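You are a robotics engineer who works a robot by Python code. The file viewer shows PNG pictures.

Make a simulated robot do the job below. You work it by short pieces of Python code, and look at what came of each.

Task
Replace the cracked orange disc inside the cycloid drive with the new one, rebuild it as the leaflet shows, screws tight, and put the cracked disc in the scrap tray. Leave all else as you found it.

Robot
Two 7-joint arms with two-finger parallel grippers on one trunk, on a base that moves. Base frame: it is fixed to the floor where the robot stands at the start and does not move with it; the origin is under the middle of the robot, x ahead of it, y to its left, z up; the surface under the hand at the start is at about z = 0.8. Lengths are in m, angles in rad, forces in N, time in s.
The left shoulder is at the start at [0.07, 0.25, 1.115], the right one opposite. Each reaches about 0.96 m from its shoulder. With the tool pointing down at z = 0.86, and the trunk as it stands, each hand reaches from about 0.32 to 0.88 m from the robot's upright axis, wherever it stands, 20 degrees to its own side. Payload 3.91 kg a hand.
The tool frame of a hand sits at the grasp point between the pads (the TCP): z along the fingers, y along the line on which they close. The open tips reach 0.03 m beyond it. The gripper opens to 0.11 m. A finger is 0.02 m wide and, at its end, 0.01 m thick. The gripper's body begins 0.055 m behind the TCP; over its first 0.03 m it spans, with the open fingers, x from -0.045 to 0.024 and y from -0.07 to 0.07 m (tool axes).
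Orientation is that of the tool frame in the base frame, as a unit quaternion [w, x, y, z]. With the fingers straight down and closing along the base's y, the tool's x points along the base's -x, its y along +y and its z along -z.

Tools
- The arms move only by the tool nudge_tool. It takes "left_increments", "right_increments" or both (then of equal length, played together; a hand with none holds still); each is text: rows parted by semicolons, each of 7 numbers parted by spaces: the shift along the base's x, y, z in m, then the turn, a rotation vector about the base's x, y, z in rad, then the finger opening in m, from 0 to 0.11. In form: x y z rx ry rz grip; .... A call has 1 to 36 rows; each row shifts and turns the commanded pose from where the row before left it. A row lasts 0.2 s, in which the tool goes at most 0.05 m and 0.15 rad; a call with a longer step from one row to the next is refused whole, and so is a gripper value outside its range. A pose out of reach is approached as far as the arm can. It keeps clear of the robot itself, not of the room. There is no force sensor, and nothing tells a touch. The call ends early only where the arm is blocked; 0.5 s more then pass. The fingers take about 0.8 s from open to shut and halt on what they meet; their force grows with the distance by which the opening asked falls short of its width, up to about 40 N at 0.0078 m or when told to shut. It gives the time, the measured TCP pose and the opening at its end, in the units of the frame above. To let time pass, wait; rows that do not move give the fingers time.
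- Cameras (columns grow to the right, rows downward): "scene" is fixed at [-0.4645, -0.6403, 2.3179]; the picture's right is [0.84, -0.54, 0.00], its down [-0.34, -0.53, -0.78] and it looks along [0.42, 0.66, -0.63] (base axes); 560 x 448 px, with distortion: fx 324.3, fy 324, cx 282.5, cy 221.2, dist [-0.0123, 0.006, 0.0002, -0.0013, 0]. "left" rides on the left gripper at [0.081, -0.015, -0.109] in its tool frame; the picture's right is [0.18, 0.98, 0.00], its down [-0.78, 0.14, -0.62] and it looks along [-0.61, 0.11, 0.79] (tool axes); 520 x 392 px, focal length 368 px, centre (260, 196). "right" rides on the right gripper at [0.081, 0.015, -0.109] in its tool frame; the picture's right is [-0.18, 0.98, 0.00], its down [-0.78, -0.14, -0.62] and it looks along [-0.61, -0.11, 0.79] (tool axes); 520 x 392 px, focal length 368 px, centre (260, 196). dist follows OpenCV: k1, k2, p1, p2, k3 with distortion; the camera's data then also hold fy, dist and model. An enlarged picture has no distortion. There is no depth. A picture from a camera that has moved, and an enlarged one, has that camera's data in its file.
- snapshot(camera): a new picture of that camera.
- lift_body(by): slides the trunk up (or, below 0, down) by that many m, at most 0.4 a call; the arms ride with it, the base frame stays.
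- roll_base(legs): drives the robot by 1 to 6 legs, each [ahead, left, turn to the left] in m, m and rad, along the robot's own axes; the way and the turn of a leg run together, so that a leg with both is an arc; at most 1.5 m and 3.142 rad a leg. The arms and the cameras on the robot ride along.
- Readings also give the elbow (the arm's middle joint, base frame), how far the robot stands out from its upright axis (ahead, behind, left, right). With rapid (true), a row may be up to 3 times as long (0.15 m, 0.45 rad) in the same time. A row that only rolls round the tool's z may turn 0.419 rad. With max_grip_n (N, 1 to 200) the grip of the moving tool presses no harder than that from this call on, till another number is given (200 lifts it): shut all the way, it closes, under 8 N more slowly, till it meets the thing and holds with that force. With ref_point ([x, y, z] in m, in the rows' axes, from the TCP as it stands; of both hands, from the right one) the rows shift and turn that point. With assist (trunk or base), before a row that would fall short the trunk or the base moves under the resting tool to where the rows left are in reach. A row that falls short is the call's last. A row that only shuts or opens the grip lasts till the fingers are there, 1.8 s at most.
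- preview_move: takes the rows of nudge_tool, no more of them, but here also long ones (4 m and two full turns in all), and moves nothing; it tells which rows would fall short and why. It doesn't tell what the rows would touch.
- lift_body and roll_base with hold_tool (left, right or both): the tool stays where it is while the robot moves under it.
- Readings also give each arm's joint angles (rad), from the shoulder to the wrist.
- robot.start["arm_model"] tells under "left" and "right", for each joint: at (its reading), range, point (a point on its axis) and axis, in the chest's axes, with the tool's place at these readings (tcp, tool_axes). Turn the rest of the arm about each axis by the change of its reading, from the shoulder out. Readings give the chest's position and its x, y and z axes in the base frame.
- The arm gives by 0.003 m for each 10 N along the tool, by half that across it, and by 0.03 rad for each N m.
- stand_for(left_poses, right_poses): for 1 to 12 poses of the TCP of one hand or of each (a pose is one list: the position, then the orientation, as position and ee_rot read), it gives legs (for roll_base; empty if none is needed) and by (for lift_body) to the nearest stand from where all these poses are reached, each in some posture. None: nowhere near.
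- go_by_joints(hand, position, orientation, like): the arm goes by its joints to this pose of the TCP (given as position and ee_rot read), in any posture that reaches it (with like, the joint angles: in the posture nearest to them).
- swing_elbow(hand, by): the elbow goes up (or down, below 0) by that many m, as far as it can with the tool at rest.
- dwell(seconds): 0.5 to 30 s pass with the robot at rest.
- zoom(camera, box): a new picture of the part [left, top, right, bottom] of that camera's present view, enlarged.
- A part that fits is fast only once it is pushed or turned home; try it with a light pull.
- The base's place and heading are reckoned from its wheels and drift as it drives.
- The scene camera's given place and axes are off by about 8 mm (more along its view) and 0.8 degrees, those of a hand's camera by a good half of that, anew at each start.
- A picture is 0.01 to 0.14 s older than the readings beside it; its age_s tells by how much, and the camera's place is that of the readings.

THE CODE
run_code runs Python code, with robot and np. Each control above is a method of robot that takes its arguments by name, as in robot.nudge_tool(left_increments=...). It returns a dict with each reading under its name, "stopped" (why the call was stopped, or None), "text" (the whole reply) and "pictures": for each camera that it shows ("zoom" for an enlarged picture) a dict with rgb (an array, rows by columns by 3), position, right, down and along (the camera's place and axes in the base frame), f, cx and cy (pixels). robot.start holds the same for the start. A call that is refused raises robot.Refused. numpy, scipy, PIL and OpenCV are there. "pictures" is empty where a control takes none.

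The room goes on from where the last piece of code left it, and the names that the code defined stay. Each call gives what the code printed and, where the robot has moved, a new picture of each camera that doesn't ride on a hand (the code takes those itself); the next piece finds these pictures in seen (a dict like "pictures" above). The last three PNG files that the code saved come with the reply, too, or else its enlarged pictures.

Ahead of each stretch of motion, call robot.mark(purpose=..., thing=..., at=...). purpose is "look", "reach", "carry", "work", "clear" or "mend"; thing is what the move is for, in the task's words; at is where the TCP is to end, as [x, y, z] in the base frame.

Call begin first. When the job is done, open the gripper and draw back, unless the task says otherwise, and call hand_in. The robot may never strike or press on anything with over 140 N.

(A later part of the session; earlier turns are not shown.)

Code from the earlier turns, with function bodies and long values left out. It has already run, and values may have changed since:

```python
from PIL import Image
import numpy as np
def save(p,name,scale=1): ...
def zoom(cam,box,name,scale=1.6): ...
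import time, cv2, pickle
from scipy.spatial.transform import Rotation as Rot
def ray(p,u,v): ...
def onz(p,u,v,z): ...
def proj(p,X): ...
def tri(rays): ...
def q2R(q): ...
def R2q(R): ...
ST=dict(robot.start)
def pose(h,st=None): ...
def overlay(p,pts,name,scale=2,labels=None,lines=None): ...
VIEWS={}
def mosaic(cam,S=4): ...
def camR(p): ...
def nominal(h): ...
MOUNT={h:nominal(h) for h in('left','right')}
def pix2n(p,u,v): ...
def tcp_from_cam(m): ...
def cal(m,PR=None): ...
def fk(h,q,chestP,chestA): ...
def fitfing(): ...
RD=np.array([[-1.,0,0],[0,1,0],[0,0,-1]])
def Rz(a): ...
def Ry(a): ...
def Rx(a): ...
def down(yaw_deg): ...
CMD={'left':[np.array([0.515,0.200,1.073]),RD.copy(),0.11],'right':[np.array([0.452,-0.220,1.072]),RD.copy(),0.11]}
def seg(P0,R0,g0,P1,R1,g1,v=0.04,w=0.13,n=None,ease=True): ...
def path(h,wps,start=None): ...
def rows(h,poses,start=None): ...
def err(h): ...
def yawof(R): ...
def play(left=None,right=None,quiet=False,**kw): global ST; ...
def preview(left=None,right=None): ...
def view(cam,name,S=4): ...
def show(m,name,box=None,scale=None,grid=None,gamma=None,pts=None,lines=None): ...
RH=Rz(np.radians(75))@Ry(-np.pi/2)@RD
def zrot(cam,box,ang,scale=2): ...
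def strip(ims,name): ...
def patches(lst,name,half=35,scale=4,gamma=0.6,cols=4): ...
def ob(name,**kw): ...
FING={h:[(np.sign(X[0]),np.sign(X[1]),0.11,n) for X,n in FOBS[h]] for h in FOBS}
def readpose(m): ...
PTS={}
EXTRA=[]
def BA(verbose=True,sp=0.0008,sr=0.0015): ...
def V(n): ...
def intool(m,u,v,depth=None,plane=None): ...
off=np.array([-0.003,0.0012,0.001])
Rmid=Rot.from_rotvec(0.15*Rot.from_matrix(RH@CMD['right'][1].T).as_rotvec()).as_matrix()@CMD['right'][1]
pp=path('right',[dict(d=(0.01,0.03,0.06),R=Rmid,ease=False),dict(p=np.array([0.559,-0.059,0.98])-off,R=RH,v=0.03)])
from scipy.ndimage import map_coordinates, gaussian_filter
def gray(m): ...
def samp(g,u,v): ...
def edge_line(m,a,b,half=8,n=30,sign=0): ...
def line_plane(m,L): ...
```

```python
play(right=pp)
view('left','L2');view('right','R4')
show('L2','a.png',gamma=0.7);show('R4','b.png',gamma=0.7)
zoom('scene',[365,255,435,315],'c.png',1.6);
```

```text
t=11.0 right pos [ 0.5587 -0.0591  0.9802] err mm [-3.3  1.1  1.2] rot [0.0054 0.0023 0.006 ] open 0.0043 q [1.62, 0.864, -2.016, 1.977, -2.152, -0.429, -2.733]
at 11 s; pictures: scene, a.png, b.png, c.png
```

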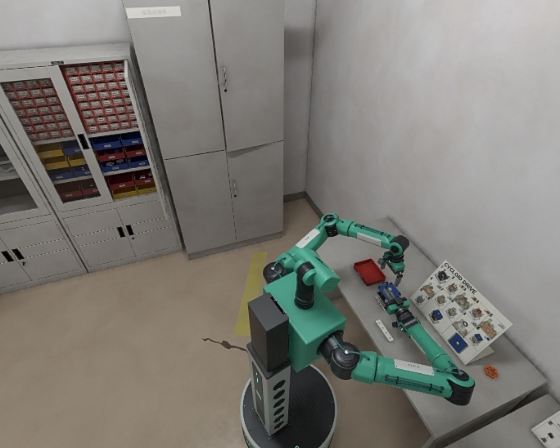

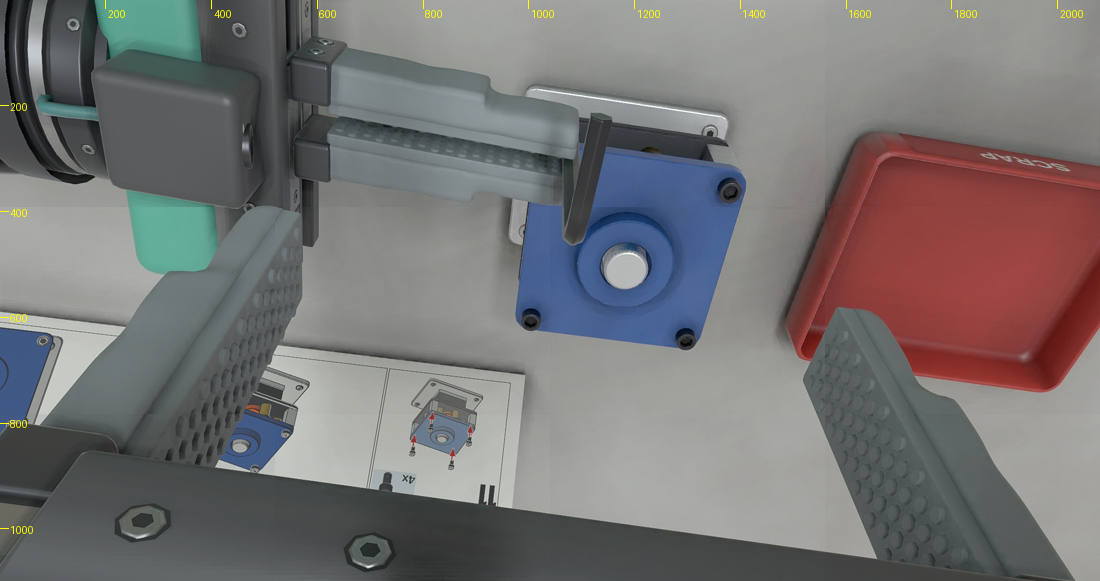

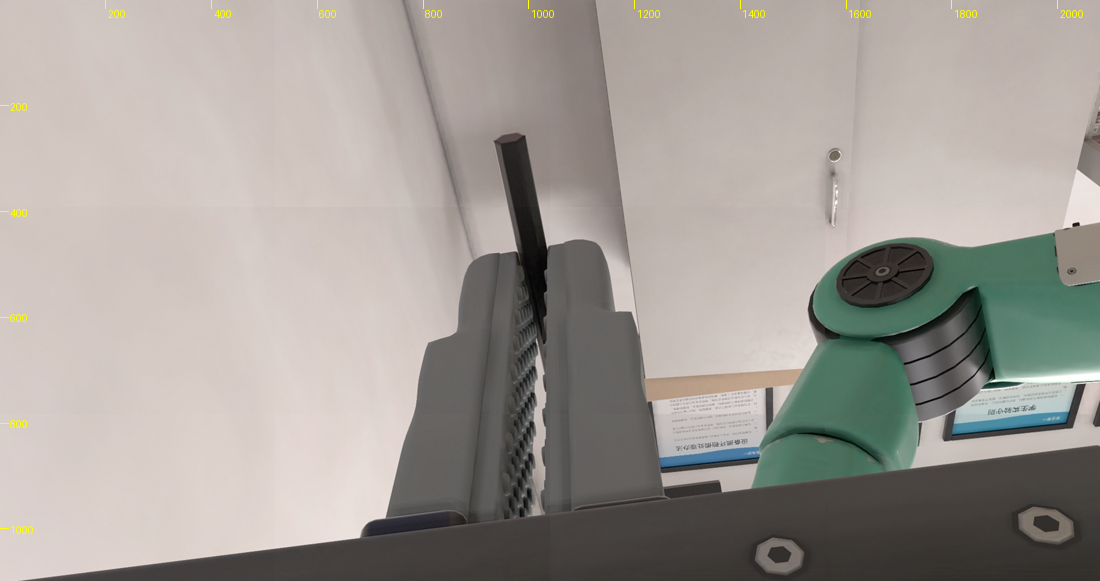

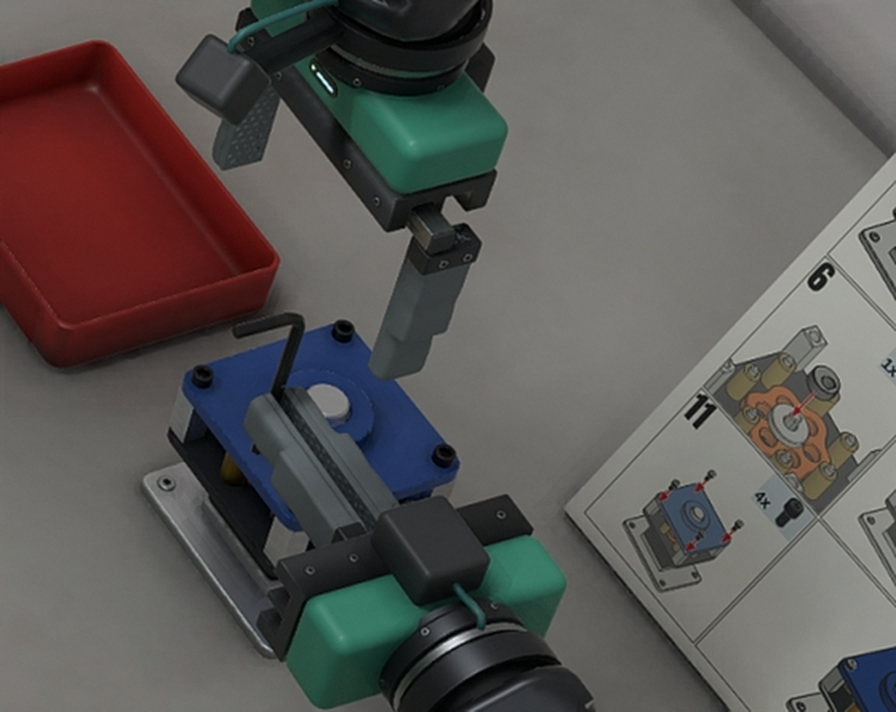

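```python
PRr=readpose(VIEWS['R4']); PRl=readpose(VIEWS['L2'])
def keyline(): 
    pts=[(0.0315,0,0.027),(-0.052,0,0.027),(-0.0577,0.0023,0.027),(-0.060,0.008,0.027),(-0.060,0.0323,0.027)]
    return np.array([PRr[0]+PRr[1]@np.array(p) for p in pts])
K=keyline(); print(K); print((K-PRl[0])@PRl[1])
show('L2','a.png',(1000,170,1220,500),gamma=0.55,lines=[proj(V('L2'),K)]);
```

```text
[[ 0.5664 -0.0335  0.9497]
 [ 0.5667 -0.034   1.0332]
 [ 0.5645 -0.0334  1.039 ]
 [ 0.559  -0.032   1.0413]
 [ 0.5355 -0.0258  1.0414]]
[[-0.0064 -0.0004  0.1615]
 [-0.0067 -0.0008  0.078 ]
 [-0.0044 -0.0009  0.0723]
 [ 0.0013 -0.0009  0.0699]
 [ 0.0256 -0.001   0.0699]]
at 11 s; pictures: a.png
```

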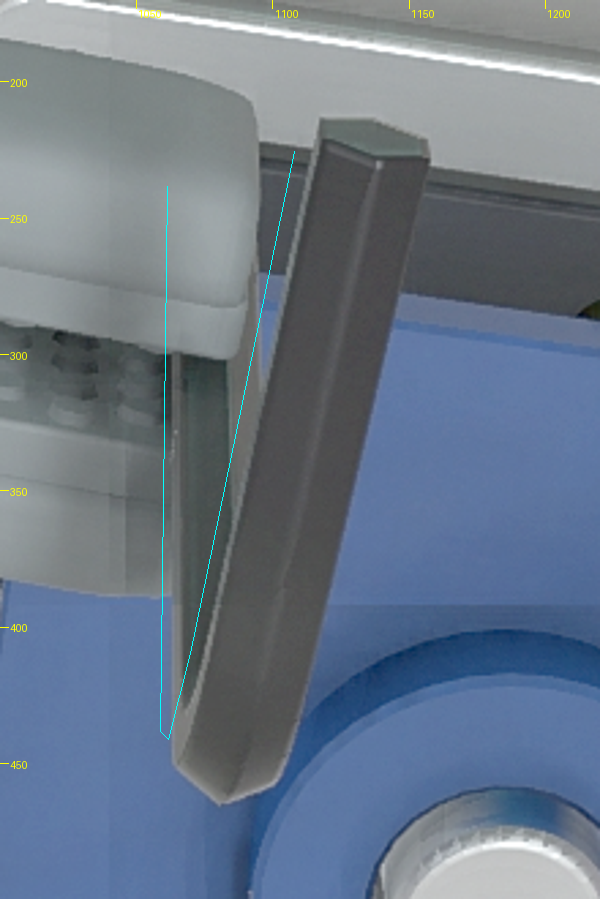

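```python
robot.mark(purpose='reach',thing='hex key',at=[0.560,-0.030,1.053])
Rl=CMD['left'][1]
play(left=path('left',[dict(d=Rl@np.array([0,0.001,0.058]),g=0.024,v=0.02)]))
view('left','L3');view('right','R5')
PRr=readpose(VIEWS['R5']); PRl=readpose(VIEWS['L3']);K=keyline();print((K-PRl[0])@PRl[1])
show('L3','a.png',(800,200,1400,850),gamma=0.55,lines=[proj(V('L3'),K)]);
```

```text
t=12.0 left pos [ 0.5599 -0.0304  1.0539] err mm [-0.4 -1.4  1.9] rot [0.0025 0.0037 0.0009] open 0.0245 q [1.744, 0.236, -1.464, 1.567, 1.74, -1.716, 1.093]
[[-0.0084 -0.002   0.1037]
 [-0.0084 -0.0023  0.0202]
 [-0.0061 -0.0023  0.0145]
 [-0.0004 -0.0023  0.0122]
 [ 0.0239 -0.0023  0.0122]]
at 12 s; pictures: scene, a.png
```

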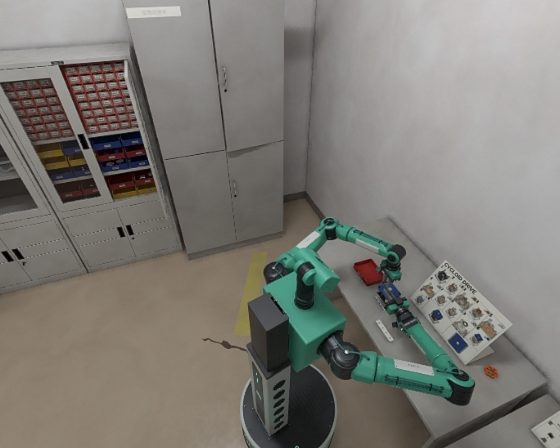

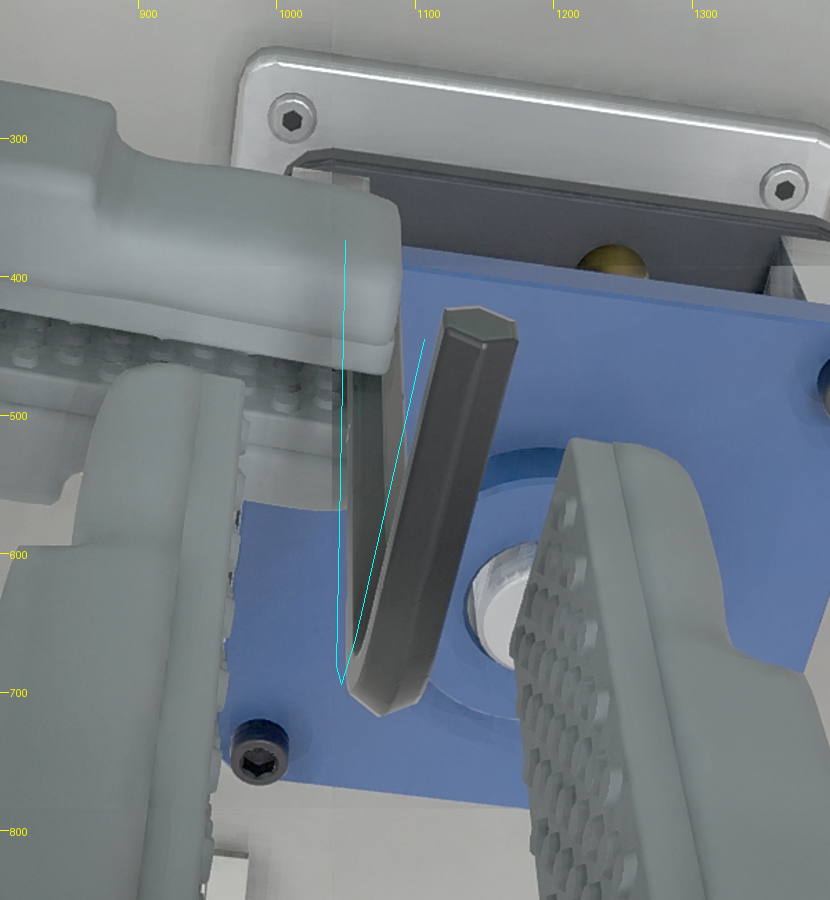

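```python
VIEWS['L1b']=VIEWS['L2']
ob('keyend',L1=(1137.5,221),L3=(1147,435))
ob('boltNR',L3=(1011.3,287)); ob('boltNL',L3=(1367,338)); ob('sFR',L1=(1002.7,611),L3=(987,750))
FING['left']+=[(1,-1,0.024,pix2n(VIEWS['L3'],976,474)),(1,1,0.024,pix2n(VIEWS['L3'],1211,515))]
BA()
P,R=VIEWS['L3']['PR']; print('end in tool',R.T@(PTS['keyend']-P))
m=VIEWS['L3']
e=R.T@(PTS['keyend']-P)
print(intool(m,1077,716,plane=(2,e[2]+0.002)), intool(m,1051,690,plane=(2,e[2])),intool(m,1107,695,plane=(2,e[2])))
patches([('L3',1011.3,287),('L3',1367,338),('L3',987,750),('L3',1147,435),('L2',1137.5,221),('L3',976,474),('L3',1211,515)],'a.png',scale=3.5)
```

```text
cost 22.29848240909673 dof 42
mount [  1.003   -2.7117  -4.5877  -6.8755  -6.0135 -10.6916  -6.6379   0.207    1.3007   5.6629  -1.1925  -0.6047  -0.1665   0.8456]
sd [0.5879 0.6555 0.576  3.9563 3.5304 1.412  0.5316 0.4636 0.5124 3.5516 2.5888 1.4177 0.0715 0.1329]
L0 [ 0.   0.   0.3 -0.1  0.3 -0.4]
L1 [-0.  -0.2 -0.2 -0.4 -0.4 -0. ]
L3 [ 0.6 -0.1  0.2  0.  -0.5  0.3]
R0 [-0.5 -0.1  0.1 -0.6  0.6  0.8]
R1 [ 0.1  0.1 -0.1  0.1 -0.  -0.1]
R2 [-0.2  0.2 -0.3  0.   0.   0. ]
boltNR [ 0.6031 -0.0465  0.8078] [1.6 0.7 2.4]
boltNL [0.6228 0.0414 0.8071] [1.4 1.  1.9]
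sNL [0.6175 0.0365 0.8979] [1.2 0.8 1.6]
leafA [ 0.7176 -0.3693  0.8189] [3.2 1.9 3.4]
key5 [ 0.4672 -0.4603  0.8073] [0.8 0.9 1.6]
keytip [ 0.4268 -0.4367  0.8072] [0.6 0.7 1.7]
keyend [ 0.5337 -0.0221  1.0457] [1.5 0.5 3.7]
sFR [ 0.6769 -0.0565  0.8985] [2.7 0.8 3.8]
end in tool [0.0275 0.0006 0.0081]
[-0.0053  0.0009  0.0101] [-0.0012 -0.0026  0.0081] [-0.0007  0.003   0.0081]
at 12 s; pictures: a.png
```

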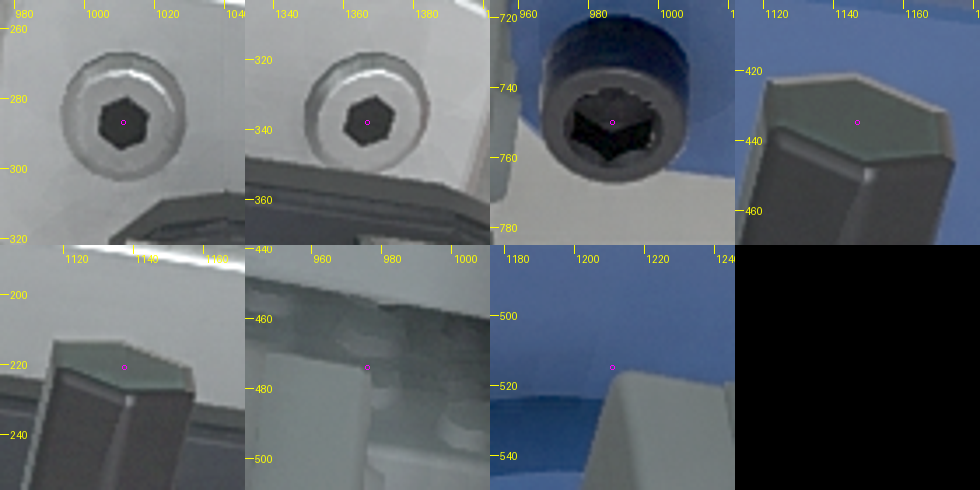

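```python
ob('sFR',L3=(987.2,750.8)); ob('keyend',L3=(1147.3,434.3))
play(left=path('left',[dict(d=Rl@np.array([0,0.0004,0]),g=0.010,n=2,ease=False),dict(g=0.0,n=1)]))
robot.mark(purpose='clear',thing='hex key',at=[0.613,-0.207,0.975])
ROBS=Rz(np.radians(80))@Ry(-np.radians(35))@RD
Rr=CMD['right'][1]
play(right=path('right',[dict(g=0.03,n=1),dict(d=Rr@np.array([0,0,-0.03]),g=0.045,n=1),dict(p=np.array([0.613,-0.207,0.975])-off,R=ROBS,g=0.09,v=0.025)]))
view('left','L4');view('right','R6')
show('L4','a.png',(800,150,1600,850),gamma=0.6);show('R6','b.png',gamma=0.7)
```

```text
t=13.4 left pos [ 0.5598 -0.0301  1.0535] err mm [-0.6 -1.5  1.5] rot [0.0022 0.0017 0.0032] open 0.0044 q [1.742, 0.237, -1.464, 1.571, 1.737, -1.716, 1.096]
t=15.7 right pos [ 0.5875 -0.1545  0.9776] err mm [-28.5  53.7   3.6] rot [ 0.4067 -0.0874 -0.0344] open 0.0753 q [2.211, 0.766, -2.571, 1.894, -2.854, -0.469, -1.854]
at 16 s; pictures: scene, a.png, b.png
```

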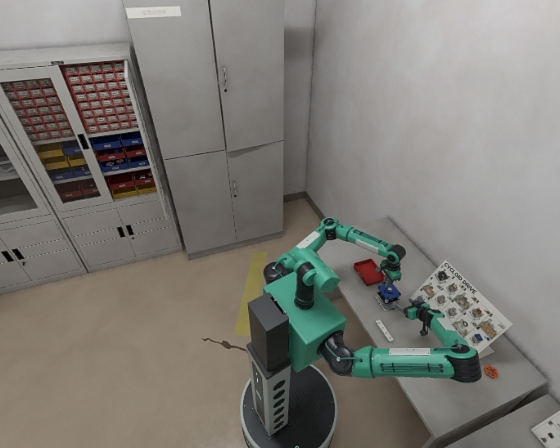

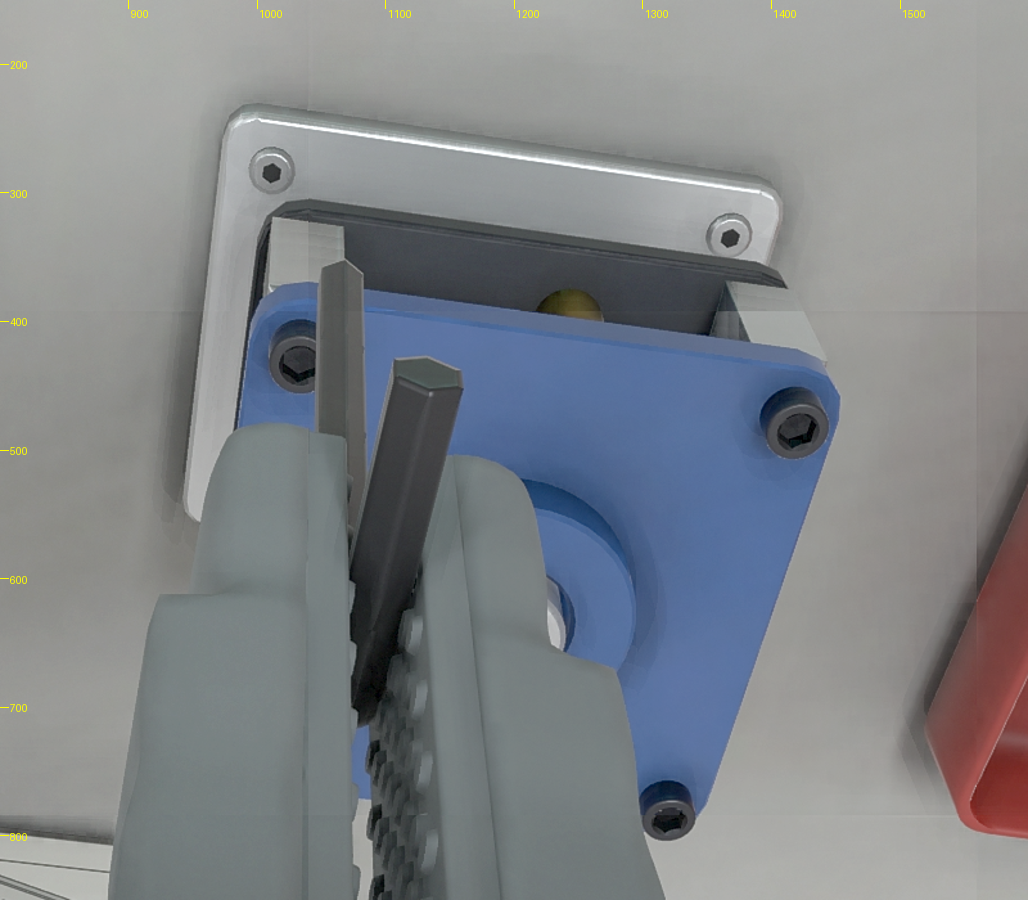

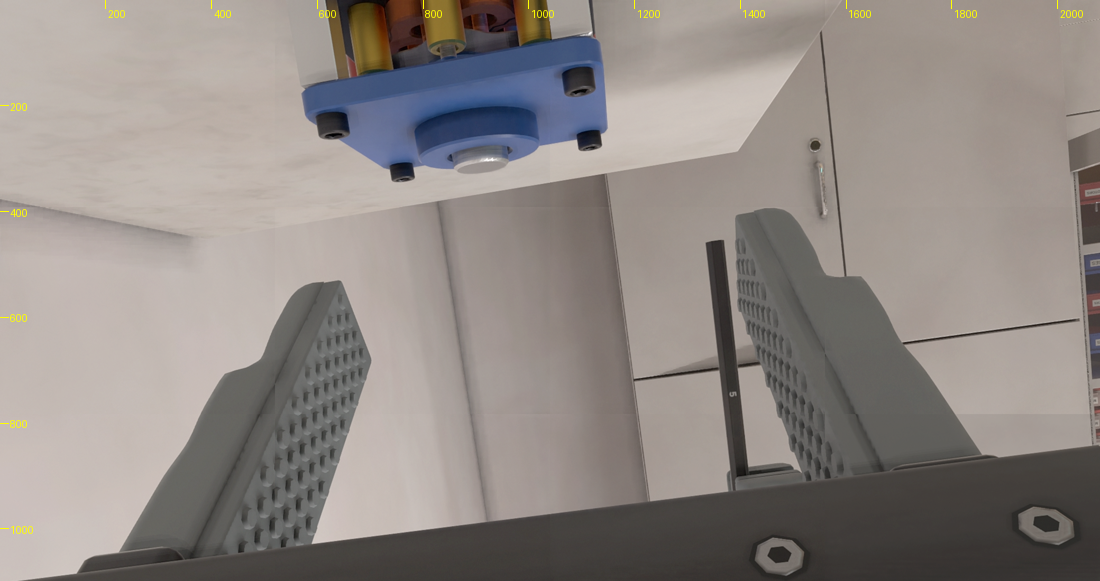

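```python
print(ST['text']); print([k for k in ST])
```

```text
t: 15.7
left_position: [0.5599, -0.0303, 1.0535]
left_ee_rot: [-0.001, 0.129, 0.992, 0.0]
left_opening: 0.0044
left_joint angles: [1.744, 0.237, -1.464, 1.571, 1.737, -1.716, 1.094]
left_elbow: [0.4576, 0.3255, 1.1882]
right_position: [0.5875, -0.1545, 0.9776]
right_ee_rot: [0.384, -0.549, 0.676, 0.306]
right_opening: 0.0753
right_joint angles: [2.211, 0.766, -2.571, 1.894, -2.854, -0.469, -1.854]
right_elbow: [0.3195, -0.5169, 1.2796]
right hand out of reach, approached as far as the arm can: row 8 (row 8: joint 3, 5 at its end (1 is at the shoulder); short by 0.017 m and 0.122 rad)
right joints allow a turn about the tool's z of: [4.887, -1.047]
trunk travel left (down, up): [-0.555, 0.385]
robot x, y, heading: [0.0014, 0.0001, -0.001]
stands out: [0.641, 0.29, 0.391, 0.608]
chest position: [0.0051, -0.0019, 1.1186]
chest axes: [[1.0, -0.0001, -0.0043], [0.0001, 1.0, 0.001], [0.0043, -0.001, 1.0]]
['stopped', 'text', 't', 'left_position', 'left_ee_rot', 'left_opening', 'left_joint angles', 'left_elbow', 'right_position', 'right_ee_rot', 'right_opening', 'right_joint angles', 'right_elbow', 'trunk travel left (down, up)', 'robot x, y, heading', 'stands out', 'chest position', 'chest axes', 'pictures', 'arm_model', "left joints allow a turn about the tool's z of", "right joints allow a turn about the tool's z of", 'right hand out of reach, approached as far as the arm can']
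at 16 s; pictures: none, as the robot has not moved
```

```python
P,R=readpose(VIEWS['R6']); CMD['right']=[P-off,R,0.0753]
_play=play
def play(left=None,right=None,quiet=False,check=True,**kw):
    if check:
        T={k:list(v) for k,v in(('left',left),('right',right)) if v}
        n=max(len(v) for v in T.values())
        for v in T.values(): v+=[v[-1]]*(n-len(v))
        step=max(1,int(np.ceil(n/36)))
        a={h+'_increments':rows(h,v[::-1][::step][::-1]) for h,v in T.items()}
        t=robot.preview_move(**a)['text']
        if 'every row is in reach' not in t or 'short' in t: print(t); raise RuntimeError('preview')
    r_=_play(left,right,quiet,**kw)
    if 'out of reach' in r_['text']: print(r_['text']); raise RuntimeError('short')
    return r_
patches([('R6',630,243),('R6',1095,160),('R6',762,332),('R6',1115,272),('R6',1352,455),('L4',1066,358),('L4',1420,483),('L4',1320,789),('L4',1033,433),('L4',1011,284),('L4',1367,335),('R6',1385,745)],'a.png',half=40,scale=3.4)
show('R6','b.png',(550,0,1170,360),gamma=0.6);
```

```text
at 16 s; pictures: a.png, b.png
```

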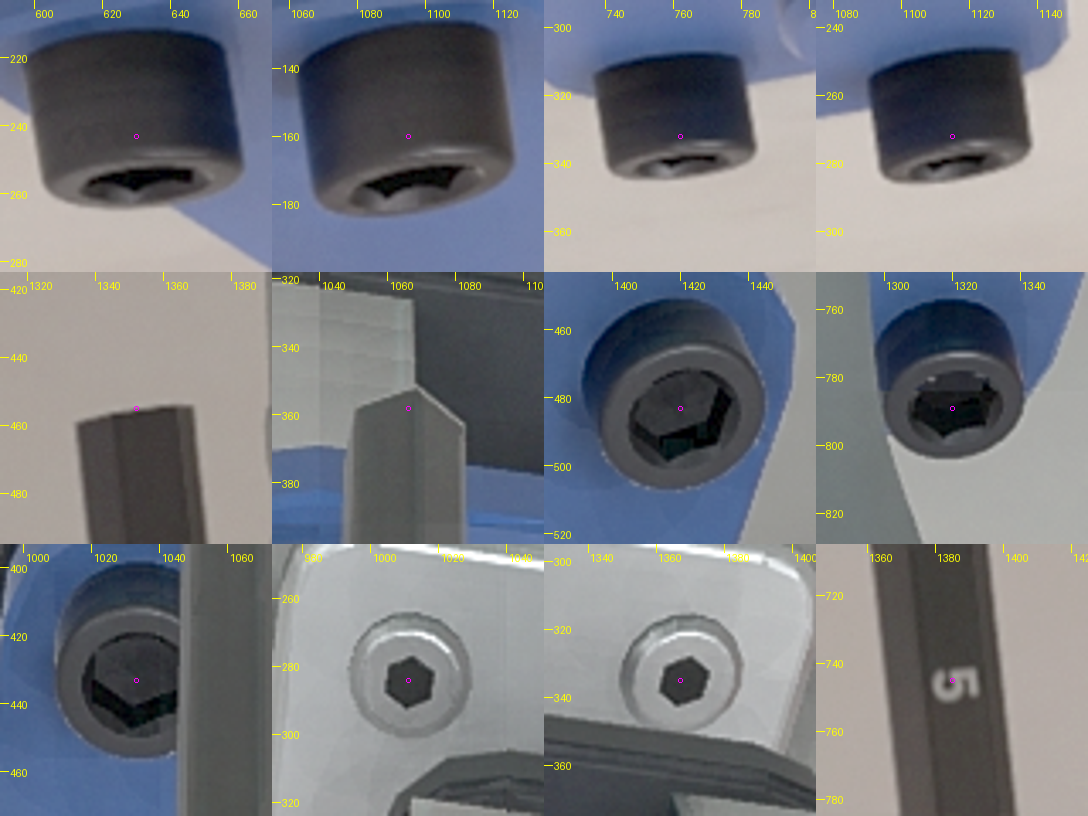

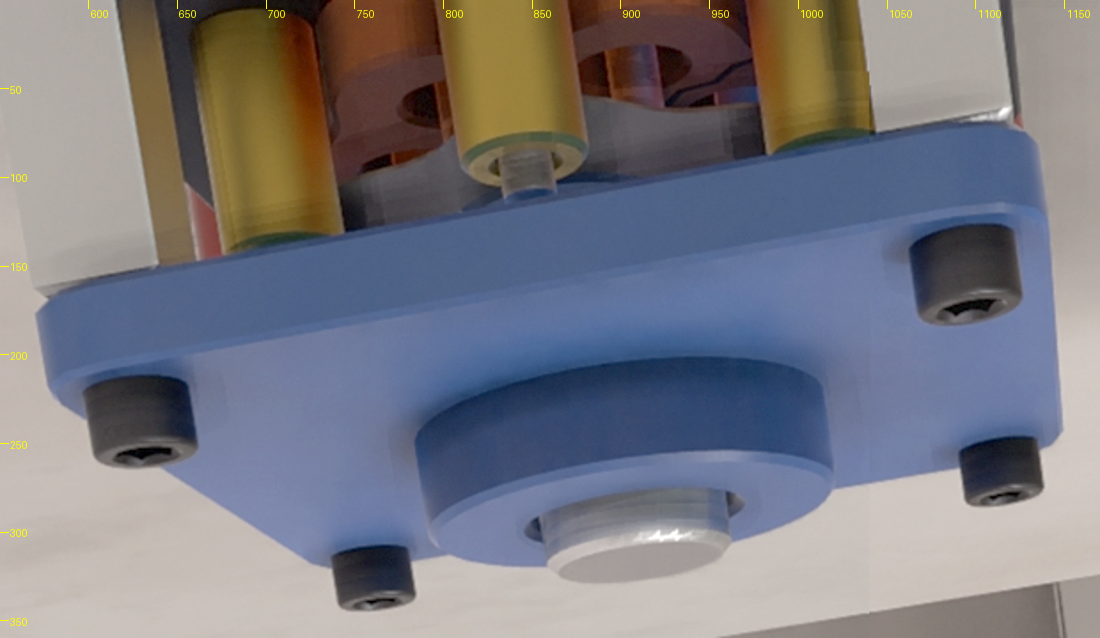

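```python
ob('sFR',R6=(632.1,255.9)); ob('sNR',R6=(1096.8,173.2),L1=(1044.9,318.6)); ob('sFL',R6=(762.9,339.9),L1=(1296.1,647.6),L4=(1320.6,788.7)); ob('sNL',R6=(1116.2,280.2),L4=(1420.3,485.6))
ob('tip4',R6=(1351.7,456.8),L4=(1065.1,370.1)); ob('boltNR',L4=(1011.3,284.6)); ob('boltNL',L4=(1368.2,335.6))
def sq(X):
    a,b,c,d=[X[k] for k in('sNL','sNR','sFR','sFL')]
    zm=(a[2]+b[2]+c[2]+d[2])/4
    return np.r_[[(p[2]-zm)/0.0001 for p in(a,b,c,d)],(X['boltNR'][2]-X['boltNL'][2])/0.0001,(X['key5'][2]-X['keytip'][2])/0.0001,(a+c-b-d)[:2]/0.0003,(np.linalg.norm(a-b)-np.linalg.norm(c-b))/0.0002,(np.linalg.norm(a-c)-np.linalg.norm(d-b))/0.0003]
EXTRA[:]=[sq]
BA()
P,R=VIEWS['L4']['PR']; KT=R.T@(PTS['tip4']-P); print('key tip in left tool',KT)
def ortho(v,c,z,half=0.008,res=0.00004,gamma=0.5):
    # top view, up = +x (away from the robot), left = +y
    n=int(2*half/res); s=(np.arange(n)+.5)*res-half
    X=np.stack([c[0]-s[:,None]+0*s[None,:],c[1]-s[None,:]+0*s[:,None],np.full((n,n),z)],-1)
    uv=proj(v,X.reshape(-1,3)).reshape(n,n,2).astype(np.float32)-0.5
    im=cv2.remap(v['rgb'],uv[...,0],uv[...,1],cv2.INTER_CUBIC)
    return Image.fromarray((255*(im/255.)**gamma).astype(np.uint8))
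strip([ortho(V(a),PTS[k],PTS[k][2],0.006,0.00004) for a,k in(('L1','sNR'),('L4','sNL'),('L4','sFL'),('L3','sFR'))],'a.png')
strip([ortho(V(a),PTS[k],PTS[k][2],0.006,0.00004) for a,k in(('L4','sNR'),('L1','sNL'),('L1','sFL'),('L1','sFR'))],'b.png')
```

```text
cost 28.812136879580105 dof 67
mount [  1.0992  -3.122   -4.6792  -7.4658  -3.8939 -10.3605  -6.6303   0.209    1.1165   6.2126  -1.1729  -0.66    -0.1577   0.8935]
sd [0.4088 0.4383 0.4647 2.3689 2.4037 1.2261 0.351  0.3517 0.4184 1.9814 1.9731 1.1201 0.0697 0.1239]
L0 [ 0.1 -0.3  0.4 -0.   0.6 -0.7]
L1 [-0.2 -0.2  0.1 -0.8 -0.1  0.7]
L3 [ 0.4 -0.2  0.2 -0.1 -0.4  0.3]
L4 [ 0.2  0.  -0.1  0.4 -0.7 -0.3]
R0 [-0.5  0.2  0.5 -0.2  0.4  1.1]
R1 [ 0.1  0.2 -0.1  0.1 -0.  -0.1]
R2 [-0.2  0.3 -0.3  0.1  0.1  0. ]
R6 [ 0.   0.1 -0.7 -0.3  0.1 -0.4]
boltNR [ 0.6031 -0.0462  0.8078] [0.7 0.6 1. ]
boltNL [0.6224 0.0418 0.8078] [0.7 0.7 1. ]
sNL [0.6171 0.0368 0.8986] [0.6 0.5 0.7]
leafA [ 0.7185 -0.3693  0.8183] [2.1 1.3 2.3]
key5 [ 0.4672 -0.4603  0.8071] [0.8 0.8 1.6]
keytip [ 0.4268 -0.4366  0.8071] [0.6 0.7 1.6]
keyend [ 0.5339 -0.0221  1.0447] [1.3 0.4 3.2]
sFR [ 0.677  -0.0562  0.8986] [0.7 0.5 0.7]
sNR [ 0.6005 -0.0396  0.8986] [0.5 0.5 0.7]
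sFL [0.6935 0.0201 0.8986] [0.7 0.6 0.7]
tip4 [ 0.5668 -0.0312  0.9492] [0.5 0.4 0.6]
key tip in left tool [-0.0071  0.0003  0.1032]
at 16 s; pictures: a.png, b.png
```

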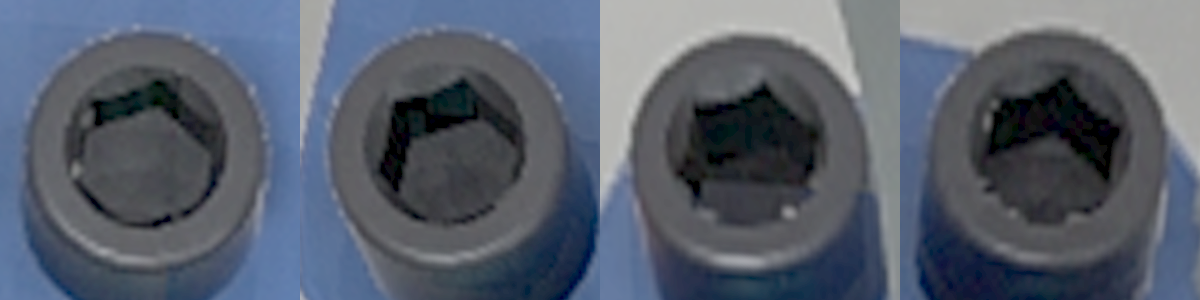

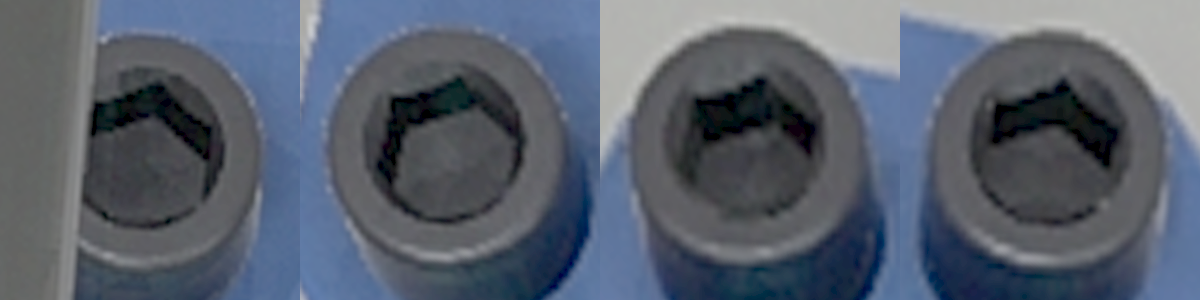

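```python
P,R=VIEWS['L4']['PR']; o,d=ray(V('R6'),1386,746.5); ot=R.T@(o-P);dt=R.T@d; lab=ot+dt*(-0.0022-ot[1])/dt[1]; print('label in tool',lab, 'dir',(KT-lab)/np.linalg.norm(KT-lab))
print(Rot.from_matrix(R@CMD['left'][1].T).as_rotvec(), P-CMD['left'][0])
OFF={'left':P-CMD['left'][0],'right':off}
DY=-12.3
def keypose(tip,yaw):
    R=down(yaw); return np.array(tip)-R@KT-OFF['left'],R
p,R=keypose(PTS['sNR']+[0,0,0.003],DY)
robot.mark(purpose='reach',thing='screw (near right) with the hex key',at=list(p+OFF['left']))
play(left=path('left',[dict(p=p+[0,0,0.012],R=R,v=0.025),dict(p=p,n=2,ease=False)]))
view('left','L5');view('right','R7')
def around(n,X,half=70,scale=4,gamma=0.55,pts=None,lines=None):
    u,v=proj(V(n),X); return show(n,None,(u-half,v-half,u+half,v+half),scale=scale,gamma=gamma,grid=20,pts=None if pts is None else proj(V(n),np.array(pts)),lines=None if lines is None else [proj(V(n),np.array(L)) for L in lines])
strip([around('L5',PTS['sNR'],pts=[PTS['sNR']]),around('R7',PTS['sNR'],pts=[PTS['sNR']])],'a.png')
```

```text
label in tool [-0.0075 -0.0022  0.0557] dir [0.0089 0.0524 0.9986]
[0.0002 0.0014 0.0022] [-0.0003 -0.001   0.0005]
t=16.9 left pos [ 0.5939 -0.0372  1.0059] err mm [-0.   0.1  1.5] rot [ 0.0022  0.0018 -0.0018] open 0.0044 q [1.688, 0.201, -1.522, 1.471, 1.674, -1.651, 1.059]
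at 17 s; pictures: scene, a.png
```

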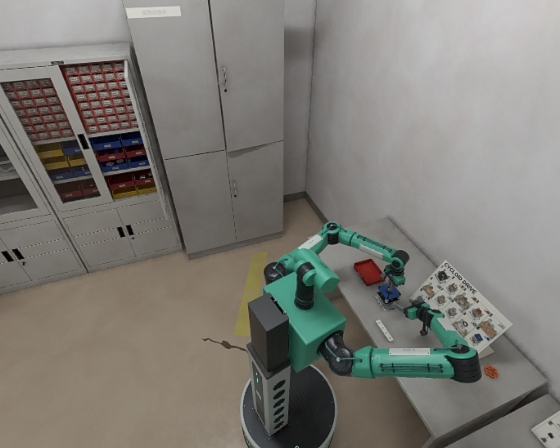

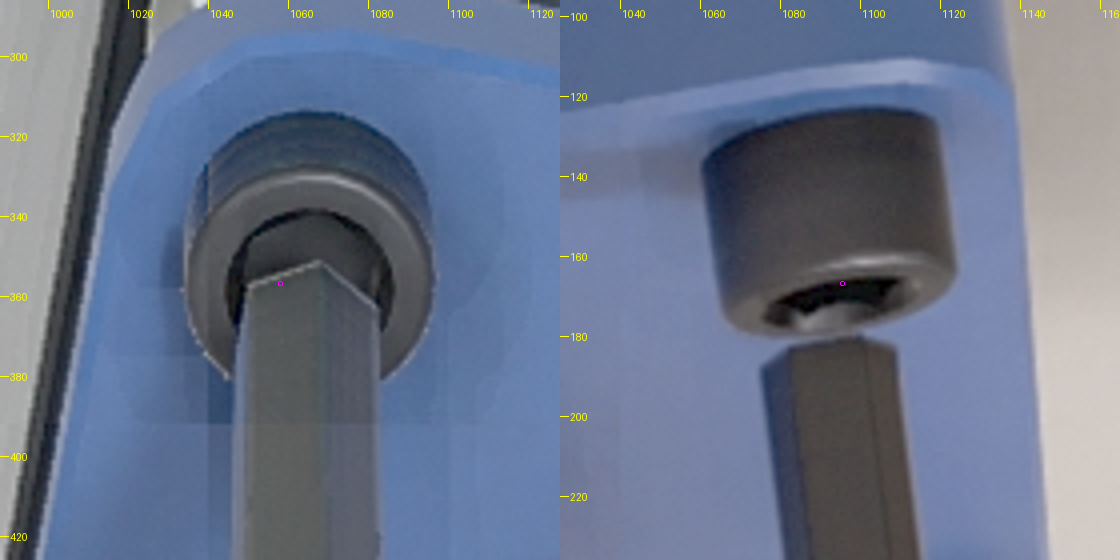

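```python
TIPL=(1065.1,370.1)
def rel(lv,rv,sl,sr,tr,tl=TIPL):
    a,ea=tri([ray(V(lv),*sl),ray(V(rv),*sr)]); b,eb=tri([ray(V(lv),*tl),ray(V(rv),*tr)])
    print('screw',a,'tip',b,'screw-tip mm',(a-b)*1000,'miss',ea[0]*1000,eb[0]*1000); return a-b
d=rel('L5','R7',(1066,357),(1095,169.3),(1092.2,186.1))
```

```text
screw [ 0.6008 -0.0384  0.8985] tip [ 0.6017 -0.0385  0.9011] screw-tip mm [-0.9155  0.1616 -2.552 ] miss 0.15736708434958882 0.030296885465662338
at 17 s; pictures: none, as the robot has not moved
```

```python
robot.mark(purpose='work',thing='screw (near right): seat the hex key and loosen',at=list(CMD['left'][0]+OFF['left']+d+[0,0,-0.004]))
play(left=path('left',[dict(d=(d[0],d[1],-0.001),n=1),dict(d=(0,0,0),n=1),dict(d=(0,0,d[2]+0.001-0.0042),n=3,ease=False)]))
def zs(cam,X,name=None,w=40,gamma=0.55,scale=1.0,ref=None):
    base=robot.snapshot(camera=cam)['pictures'][cam]; base=dict(base); base['cam']=cam; base['st']=dict(ST)
    u,v=proj(cal(base,readpose(base)),X); W=86.67; H=W*392/520
    x0=min(max(u-W/2,0),520-W); y0=min(max(v-H/2,0),392-H)
    p=dict(robot.zoom(camera=cam,box=[x0,y0,x0+W,y0+H])['pictures']['zoom']); p.update(cam=cam,st=dict(ST),cmd=[np.array(c) for c in CMD[cam]])
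    if name: VIEWS[name]=p
    return show(p,None,(0,0,520,392),scale=scale,gamma=gamma,grid=50)
strip([zs('left',PTS['sNR']),zs('right',PTS['sNR'])],'a.png')
```

```text
t=18.4 left pos [ 0.593  -0.0377  0.9995] err mm [ 0.  -0.5  1.9] rot [-0.005  -0.0095 -0.0018] open 0.0044 q [1.681, 0.209, -1.525, 1.491, 1.662, -1.639, 1.072]
at 18 s; pictures: scene, a.png
```

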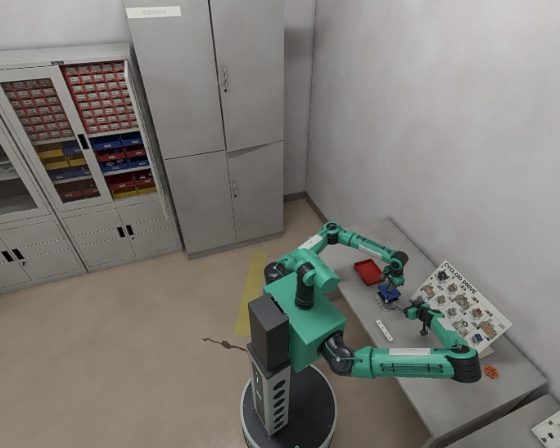

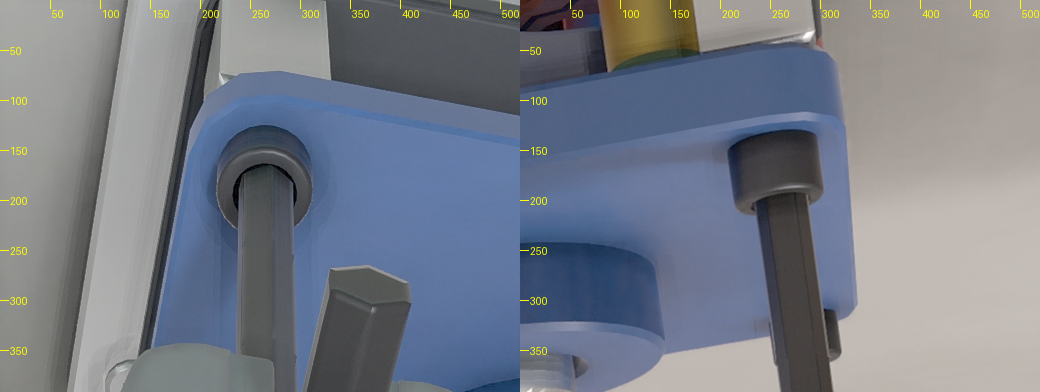

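```python
def turn_about(h,c,ang,step=0.13,dz=0.0,g=None,start=None,ease=True):
    P,R,g0=start or CMD[h]; n=max(1,int(np.ceil(abs(ang)/step-1e-9)))
    wt=np.ones(n)
    if ease and n>=3: n+=1; wt=np.ones(n); wt[0]=wt[-1]=.5
    s=np.cumsum(wt)/wt.sum(); c=np.array(c,float)
    return [(c+Rz(ang*a)@(P-c)+[0,0,dz*a],Rz(ang*a)@R,g0 if g is None else g) for a in s]
def keyaxis(): return CMD['left'][0]+CMD['left'][1]@KT
view('right','R8')
def tmatch(a,b,uv,half=14,search=60,guess=None):
    ga,gb=gray(VIEWS[a]),gray(VIEWS[b]); u,v=int(round(uv[0])),int(round(uv[1]))
    T=ga[v-half:v+half,u-half:u+half]; gu,gv=[int(round(x)) for x in (guess if guess is not None else uv)]
    y0=max(0,gv-half-search);x0=max(0,gu-half-search)
    W=gb[y0:gv+half+search,x0:gu+half+search]
    c=cv2.matchTemplate(W,T,cv2.TM_CCOEFF_NORMED); j,i=np.unravel_index(c.argmax(),c.shape)
    def sub(a,b,c_): return (a-c_)/(2*(a-2*b+c_)+1e-12)
    di=sub(*c[j,i-1:i+2]) if 0<i<c.shape[1]-1 else 0; dj=sub(*c[j-1:j+2,i]) if 0<j<c.shape[0]-1 else 0
    return np.array([x0+i+di+half+uv[0]-u,y0+j+dj+half+uv[1]-v]),c.max()
P,R=readpose(VIEWS['L5']); g=proj(V('R7'),P+R@lab)
a,ca=tmatch('R6','R7',(1386,746.5),guess=g); b,cb=tmatch('R7','R8',a); print(a,ca,b,cb)
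def onvert(v,uv,c):
    o,d=ray(v,*uv); t=((np.array(c[:2])-o[:2])@d[:2])/(d[:2]@d[:2]); return o+d*t
print(onvert(V('R7'),a,PTS['sNR']),onvert(V('R7'),b,PTS['sNR']),tmatch('R7','R8',(632,235),half=40))
```

```text
[1128.8107  479.9339] 0.82178056 [1136.0211  446.037 ] 0.988424
[ 0.602  -0.0399  0.9485] [ 0.6001 -0.0395  0.9433] (array([635.0357, 237.481 ]), np.float32(0.9955367))
at 18 s; pictures: 253_zoom.png, 254_zoom.png, 255_zoom.png
```

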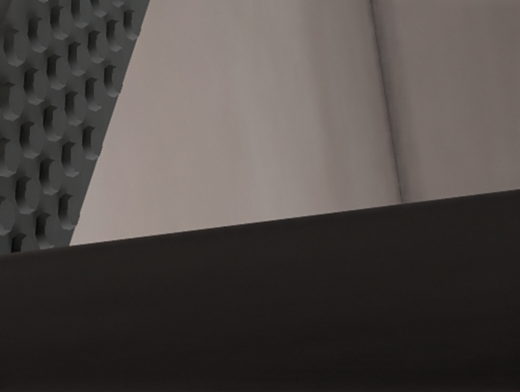

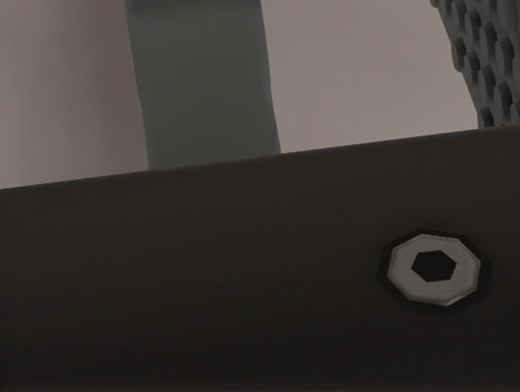

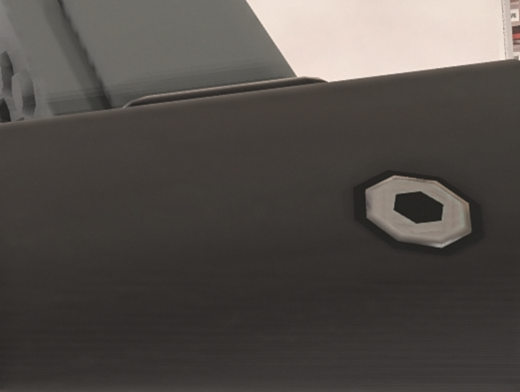

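```python
play(left=turn_about('left',keyaxis(),np.radians(30),step=0.09))
strip([zs('left',PTS['sNR']),zs('right',PTS['sNR'])],'a.png')
```

```text
t=20.1 left pos [ 0.5929 -0.041   0.9996] err mm [-0.4 -0.2  2. ] rot [ 0.      0.     -0.0036] open 0.0044 q [1.695, 0.197, -1.543, 1.473, 1.681, -1.632, 1.588]
at 20 s; pictures: scene, a.png
```

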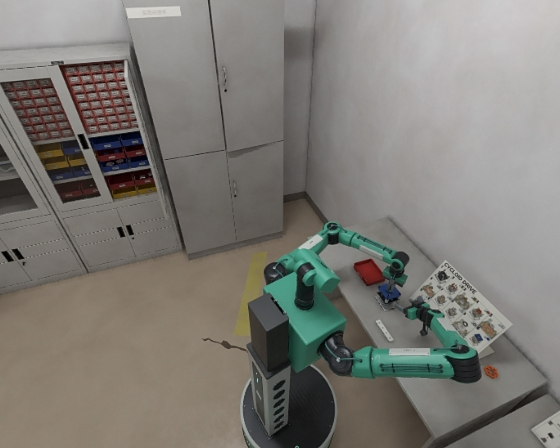

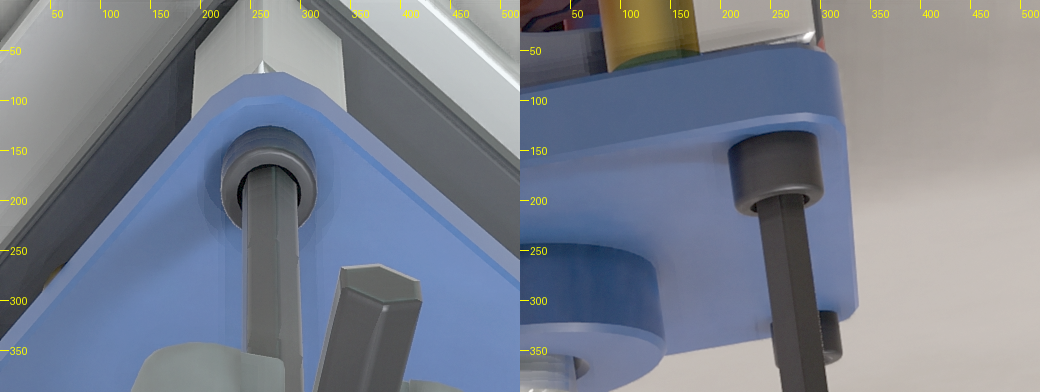

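```python
CORR=np.array([d[0],d[1],d[2]+0.003])  # hover correction learnt at the first screw
play(left=turn_about('left',keyaxis(),np.radians(60),dz=0.0002))
def hover_key(name,yaw=DY,h=0.002,lift=0.012):
    p,R=keypose(PTS[name]+[0,0,h]+CORR,yaw)
    robot.mark(purpose='reach',thing='screw %s with the hex key'%name,at=list(p+OFF['left']))
    play(left=path('left',[dict(d=(0,0,lift),n=2,ease=False),dict(p=p+[0,0,0.007],R=R),dict(p=p,n=2,ease=False)]))
hover_key('sNL')
view('left','L6');view('right','R9')
strip([around('L6',PTS['sNL'],pts=[PTS['sNL']]),around('R9',PTS['sNL'],pts=[PTS['sNL']]),ortho(V('L6'),PTS['sNR'],PTS['sNR'][2],0.007,0.00005)],'a.png')
```

```text
t=22.6 left pos [ 0.5989 -0.0456  0.9991] err mm [ 0.2 -0.3  1.3] rot [ 0.0003  0.0028 -0.0007] open 0.0044 q [1.705, 0.18, -1.569, 1.442, 1.696, -1.611, 2.621]
t=26.6 left pos [0.6077 0.0384 1.0054] err mm [-1.8 -0.8  1.6] rot [0.0006 0.006  0.0042] open 0.0044 q [1.663, 0.363, -1.489, 1.546, 1.655, -1.688, 0.981]
at 27 s; pictures: scene, a.png
```

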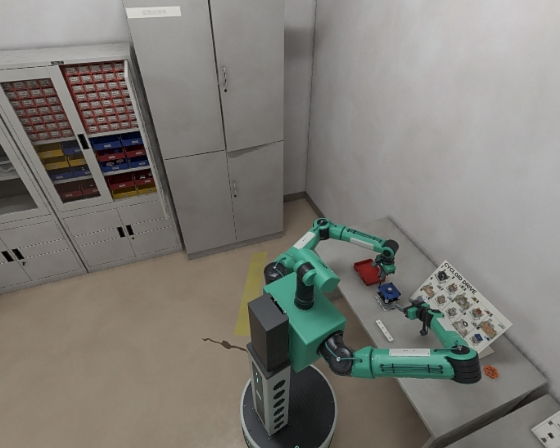

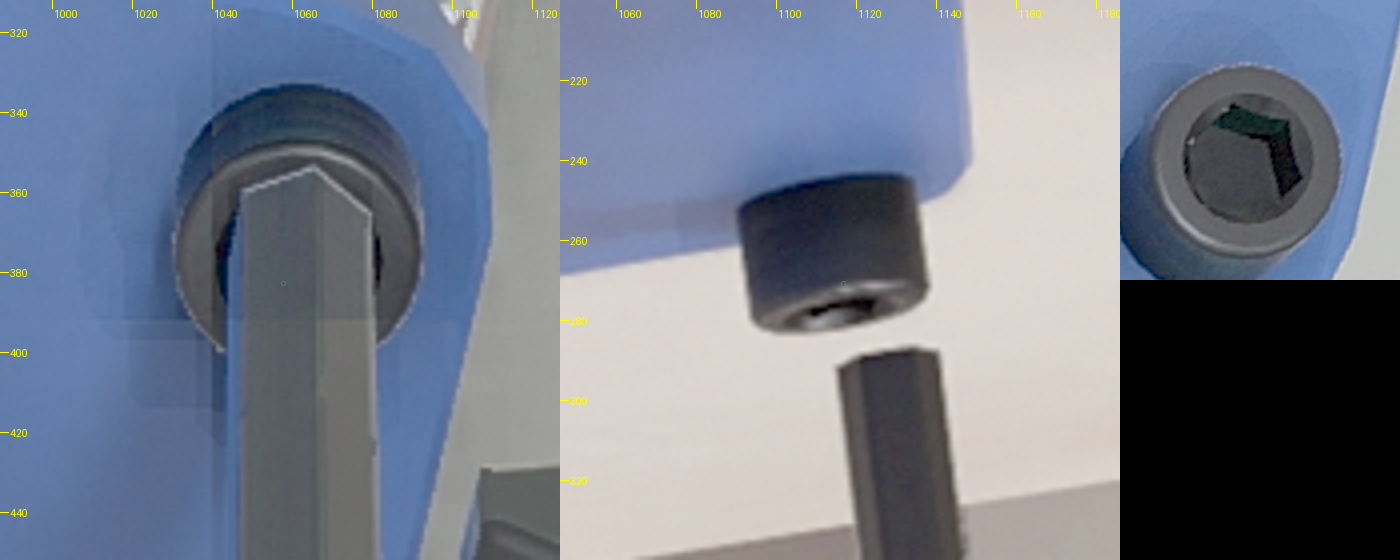

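```python
d=rel('L6','R9',(1061.8,377),(1116,276.8),(1127.9,289.8),(1062.8,371.8))
play(left=path('left',[dict(d=(d[0],d[1],d[2]+0.0015),n=1)]))
def pair(X,ln='Lz',rn='Rz',name='a.png'):
    ims=[]
    for cam,n in(('left',ln),('right',rn)):
        zs(cam,X,n); u,v=proj(V(n),X); ims.append(show(n,None,(u-90,v-90,u+90,v+90),scale=3,gamma=0.55,grid=20))
    strip(ims,name)
pair(PTS['sNL'])
```

```text
screw [0.6167 0.0373 0.8994] tip [0.6146 0.0375 0.9025] screw-tip mm [ 2.1431 -0.1835 -3.1311] miss 0.8541846433509258 0.8496489577015992
t=27.0 left pos [0.6115 0.0387 1.0028] err mm [-0.2 -0.3  0.6] rot [0.0006 0.006  0.0042] open 0.0044 q [1.66, 0.363, -1.491, 1.541, 1.651, -1.686, 0.974]
at 27 s; pictures: scene, a.png
```

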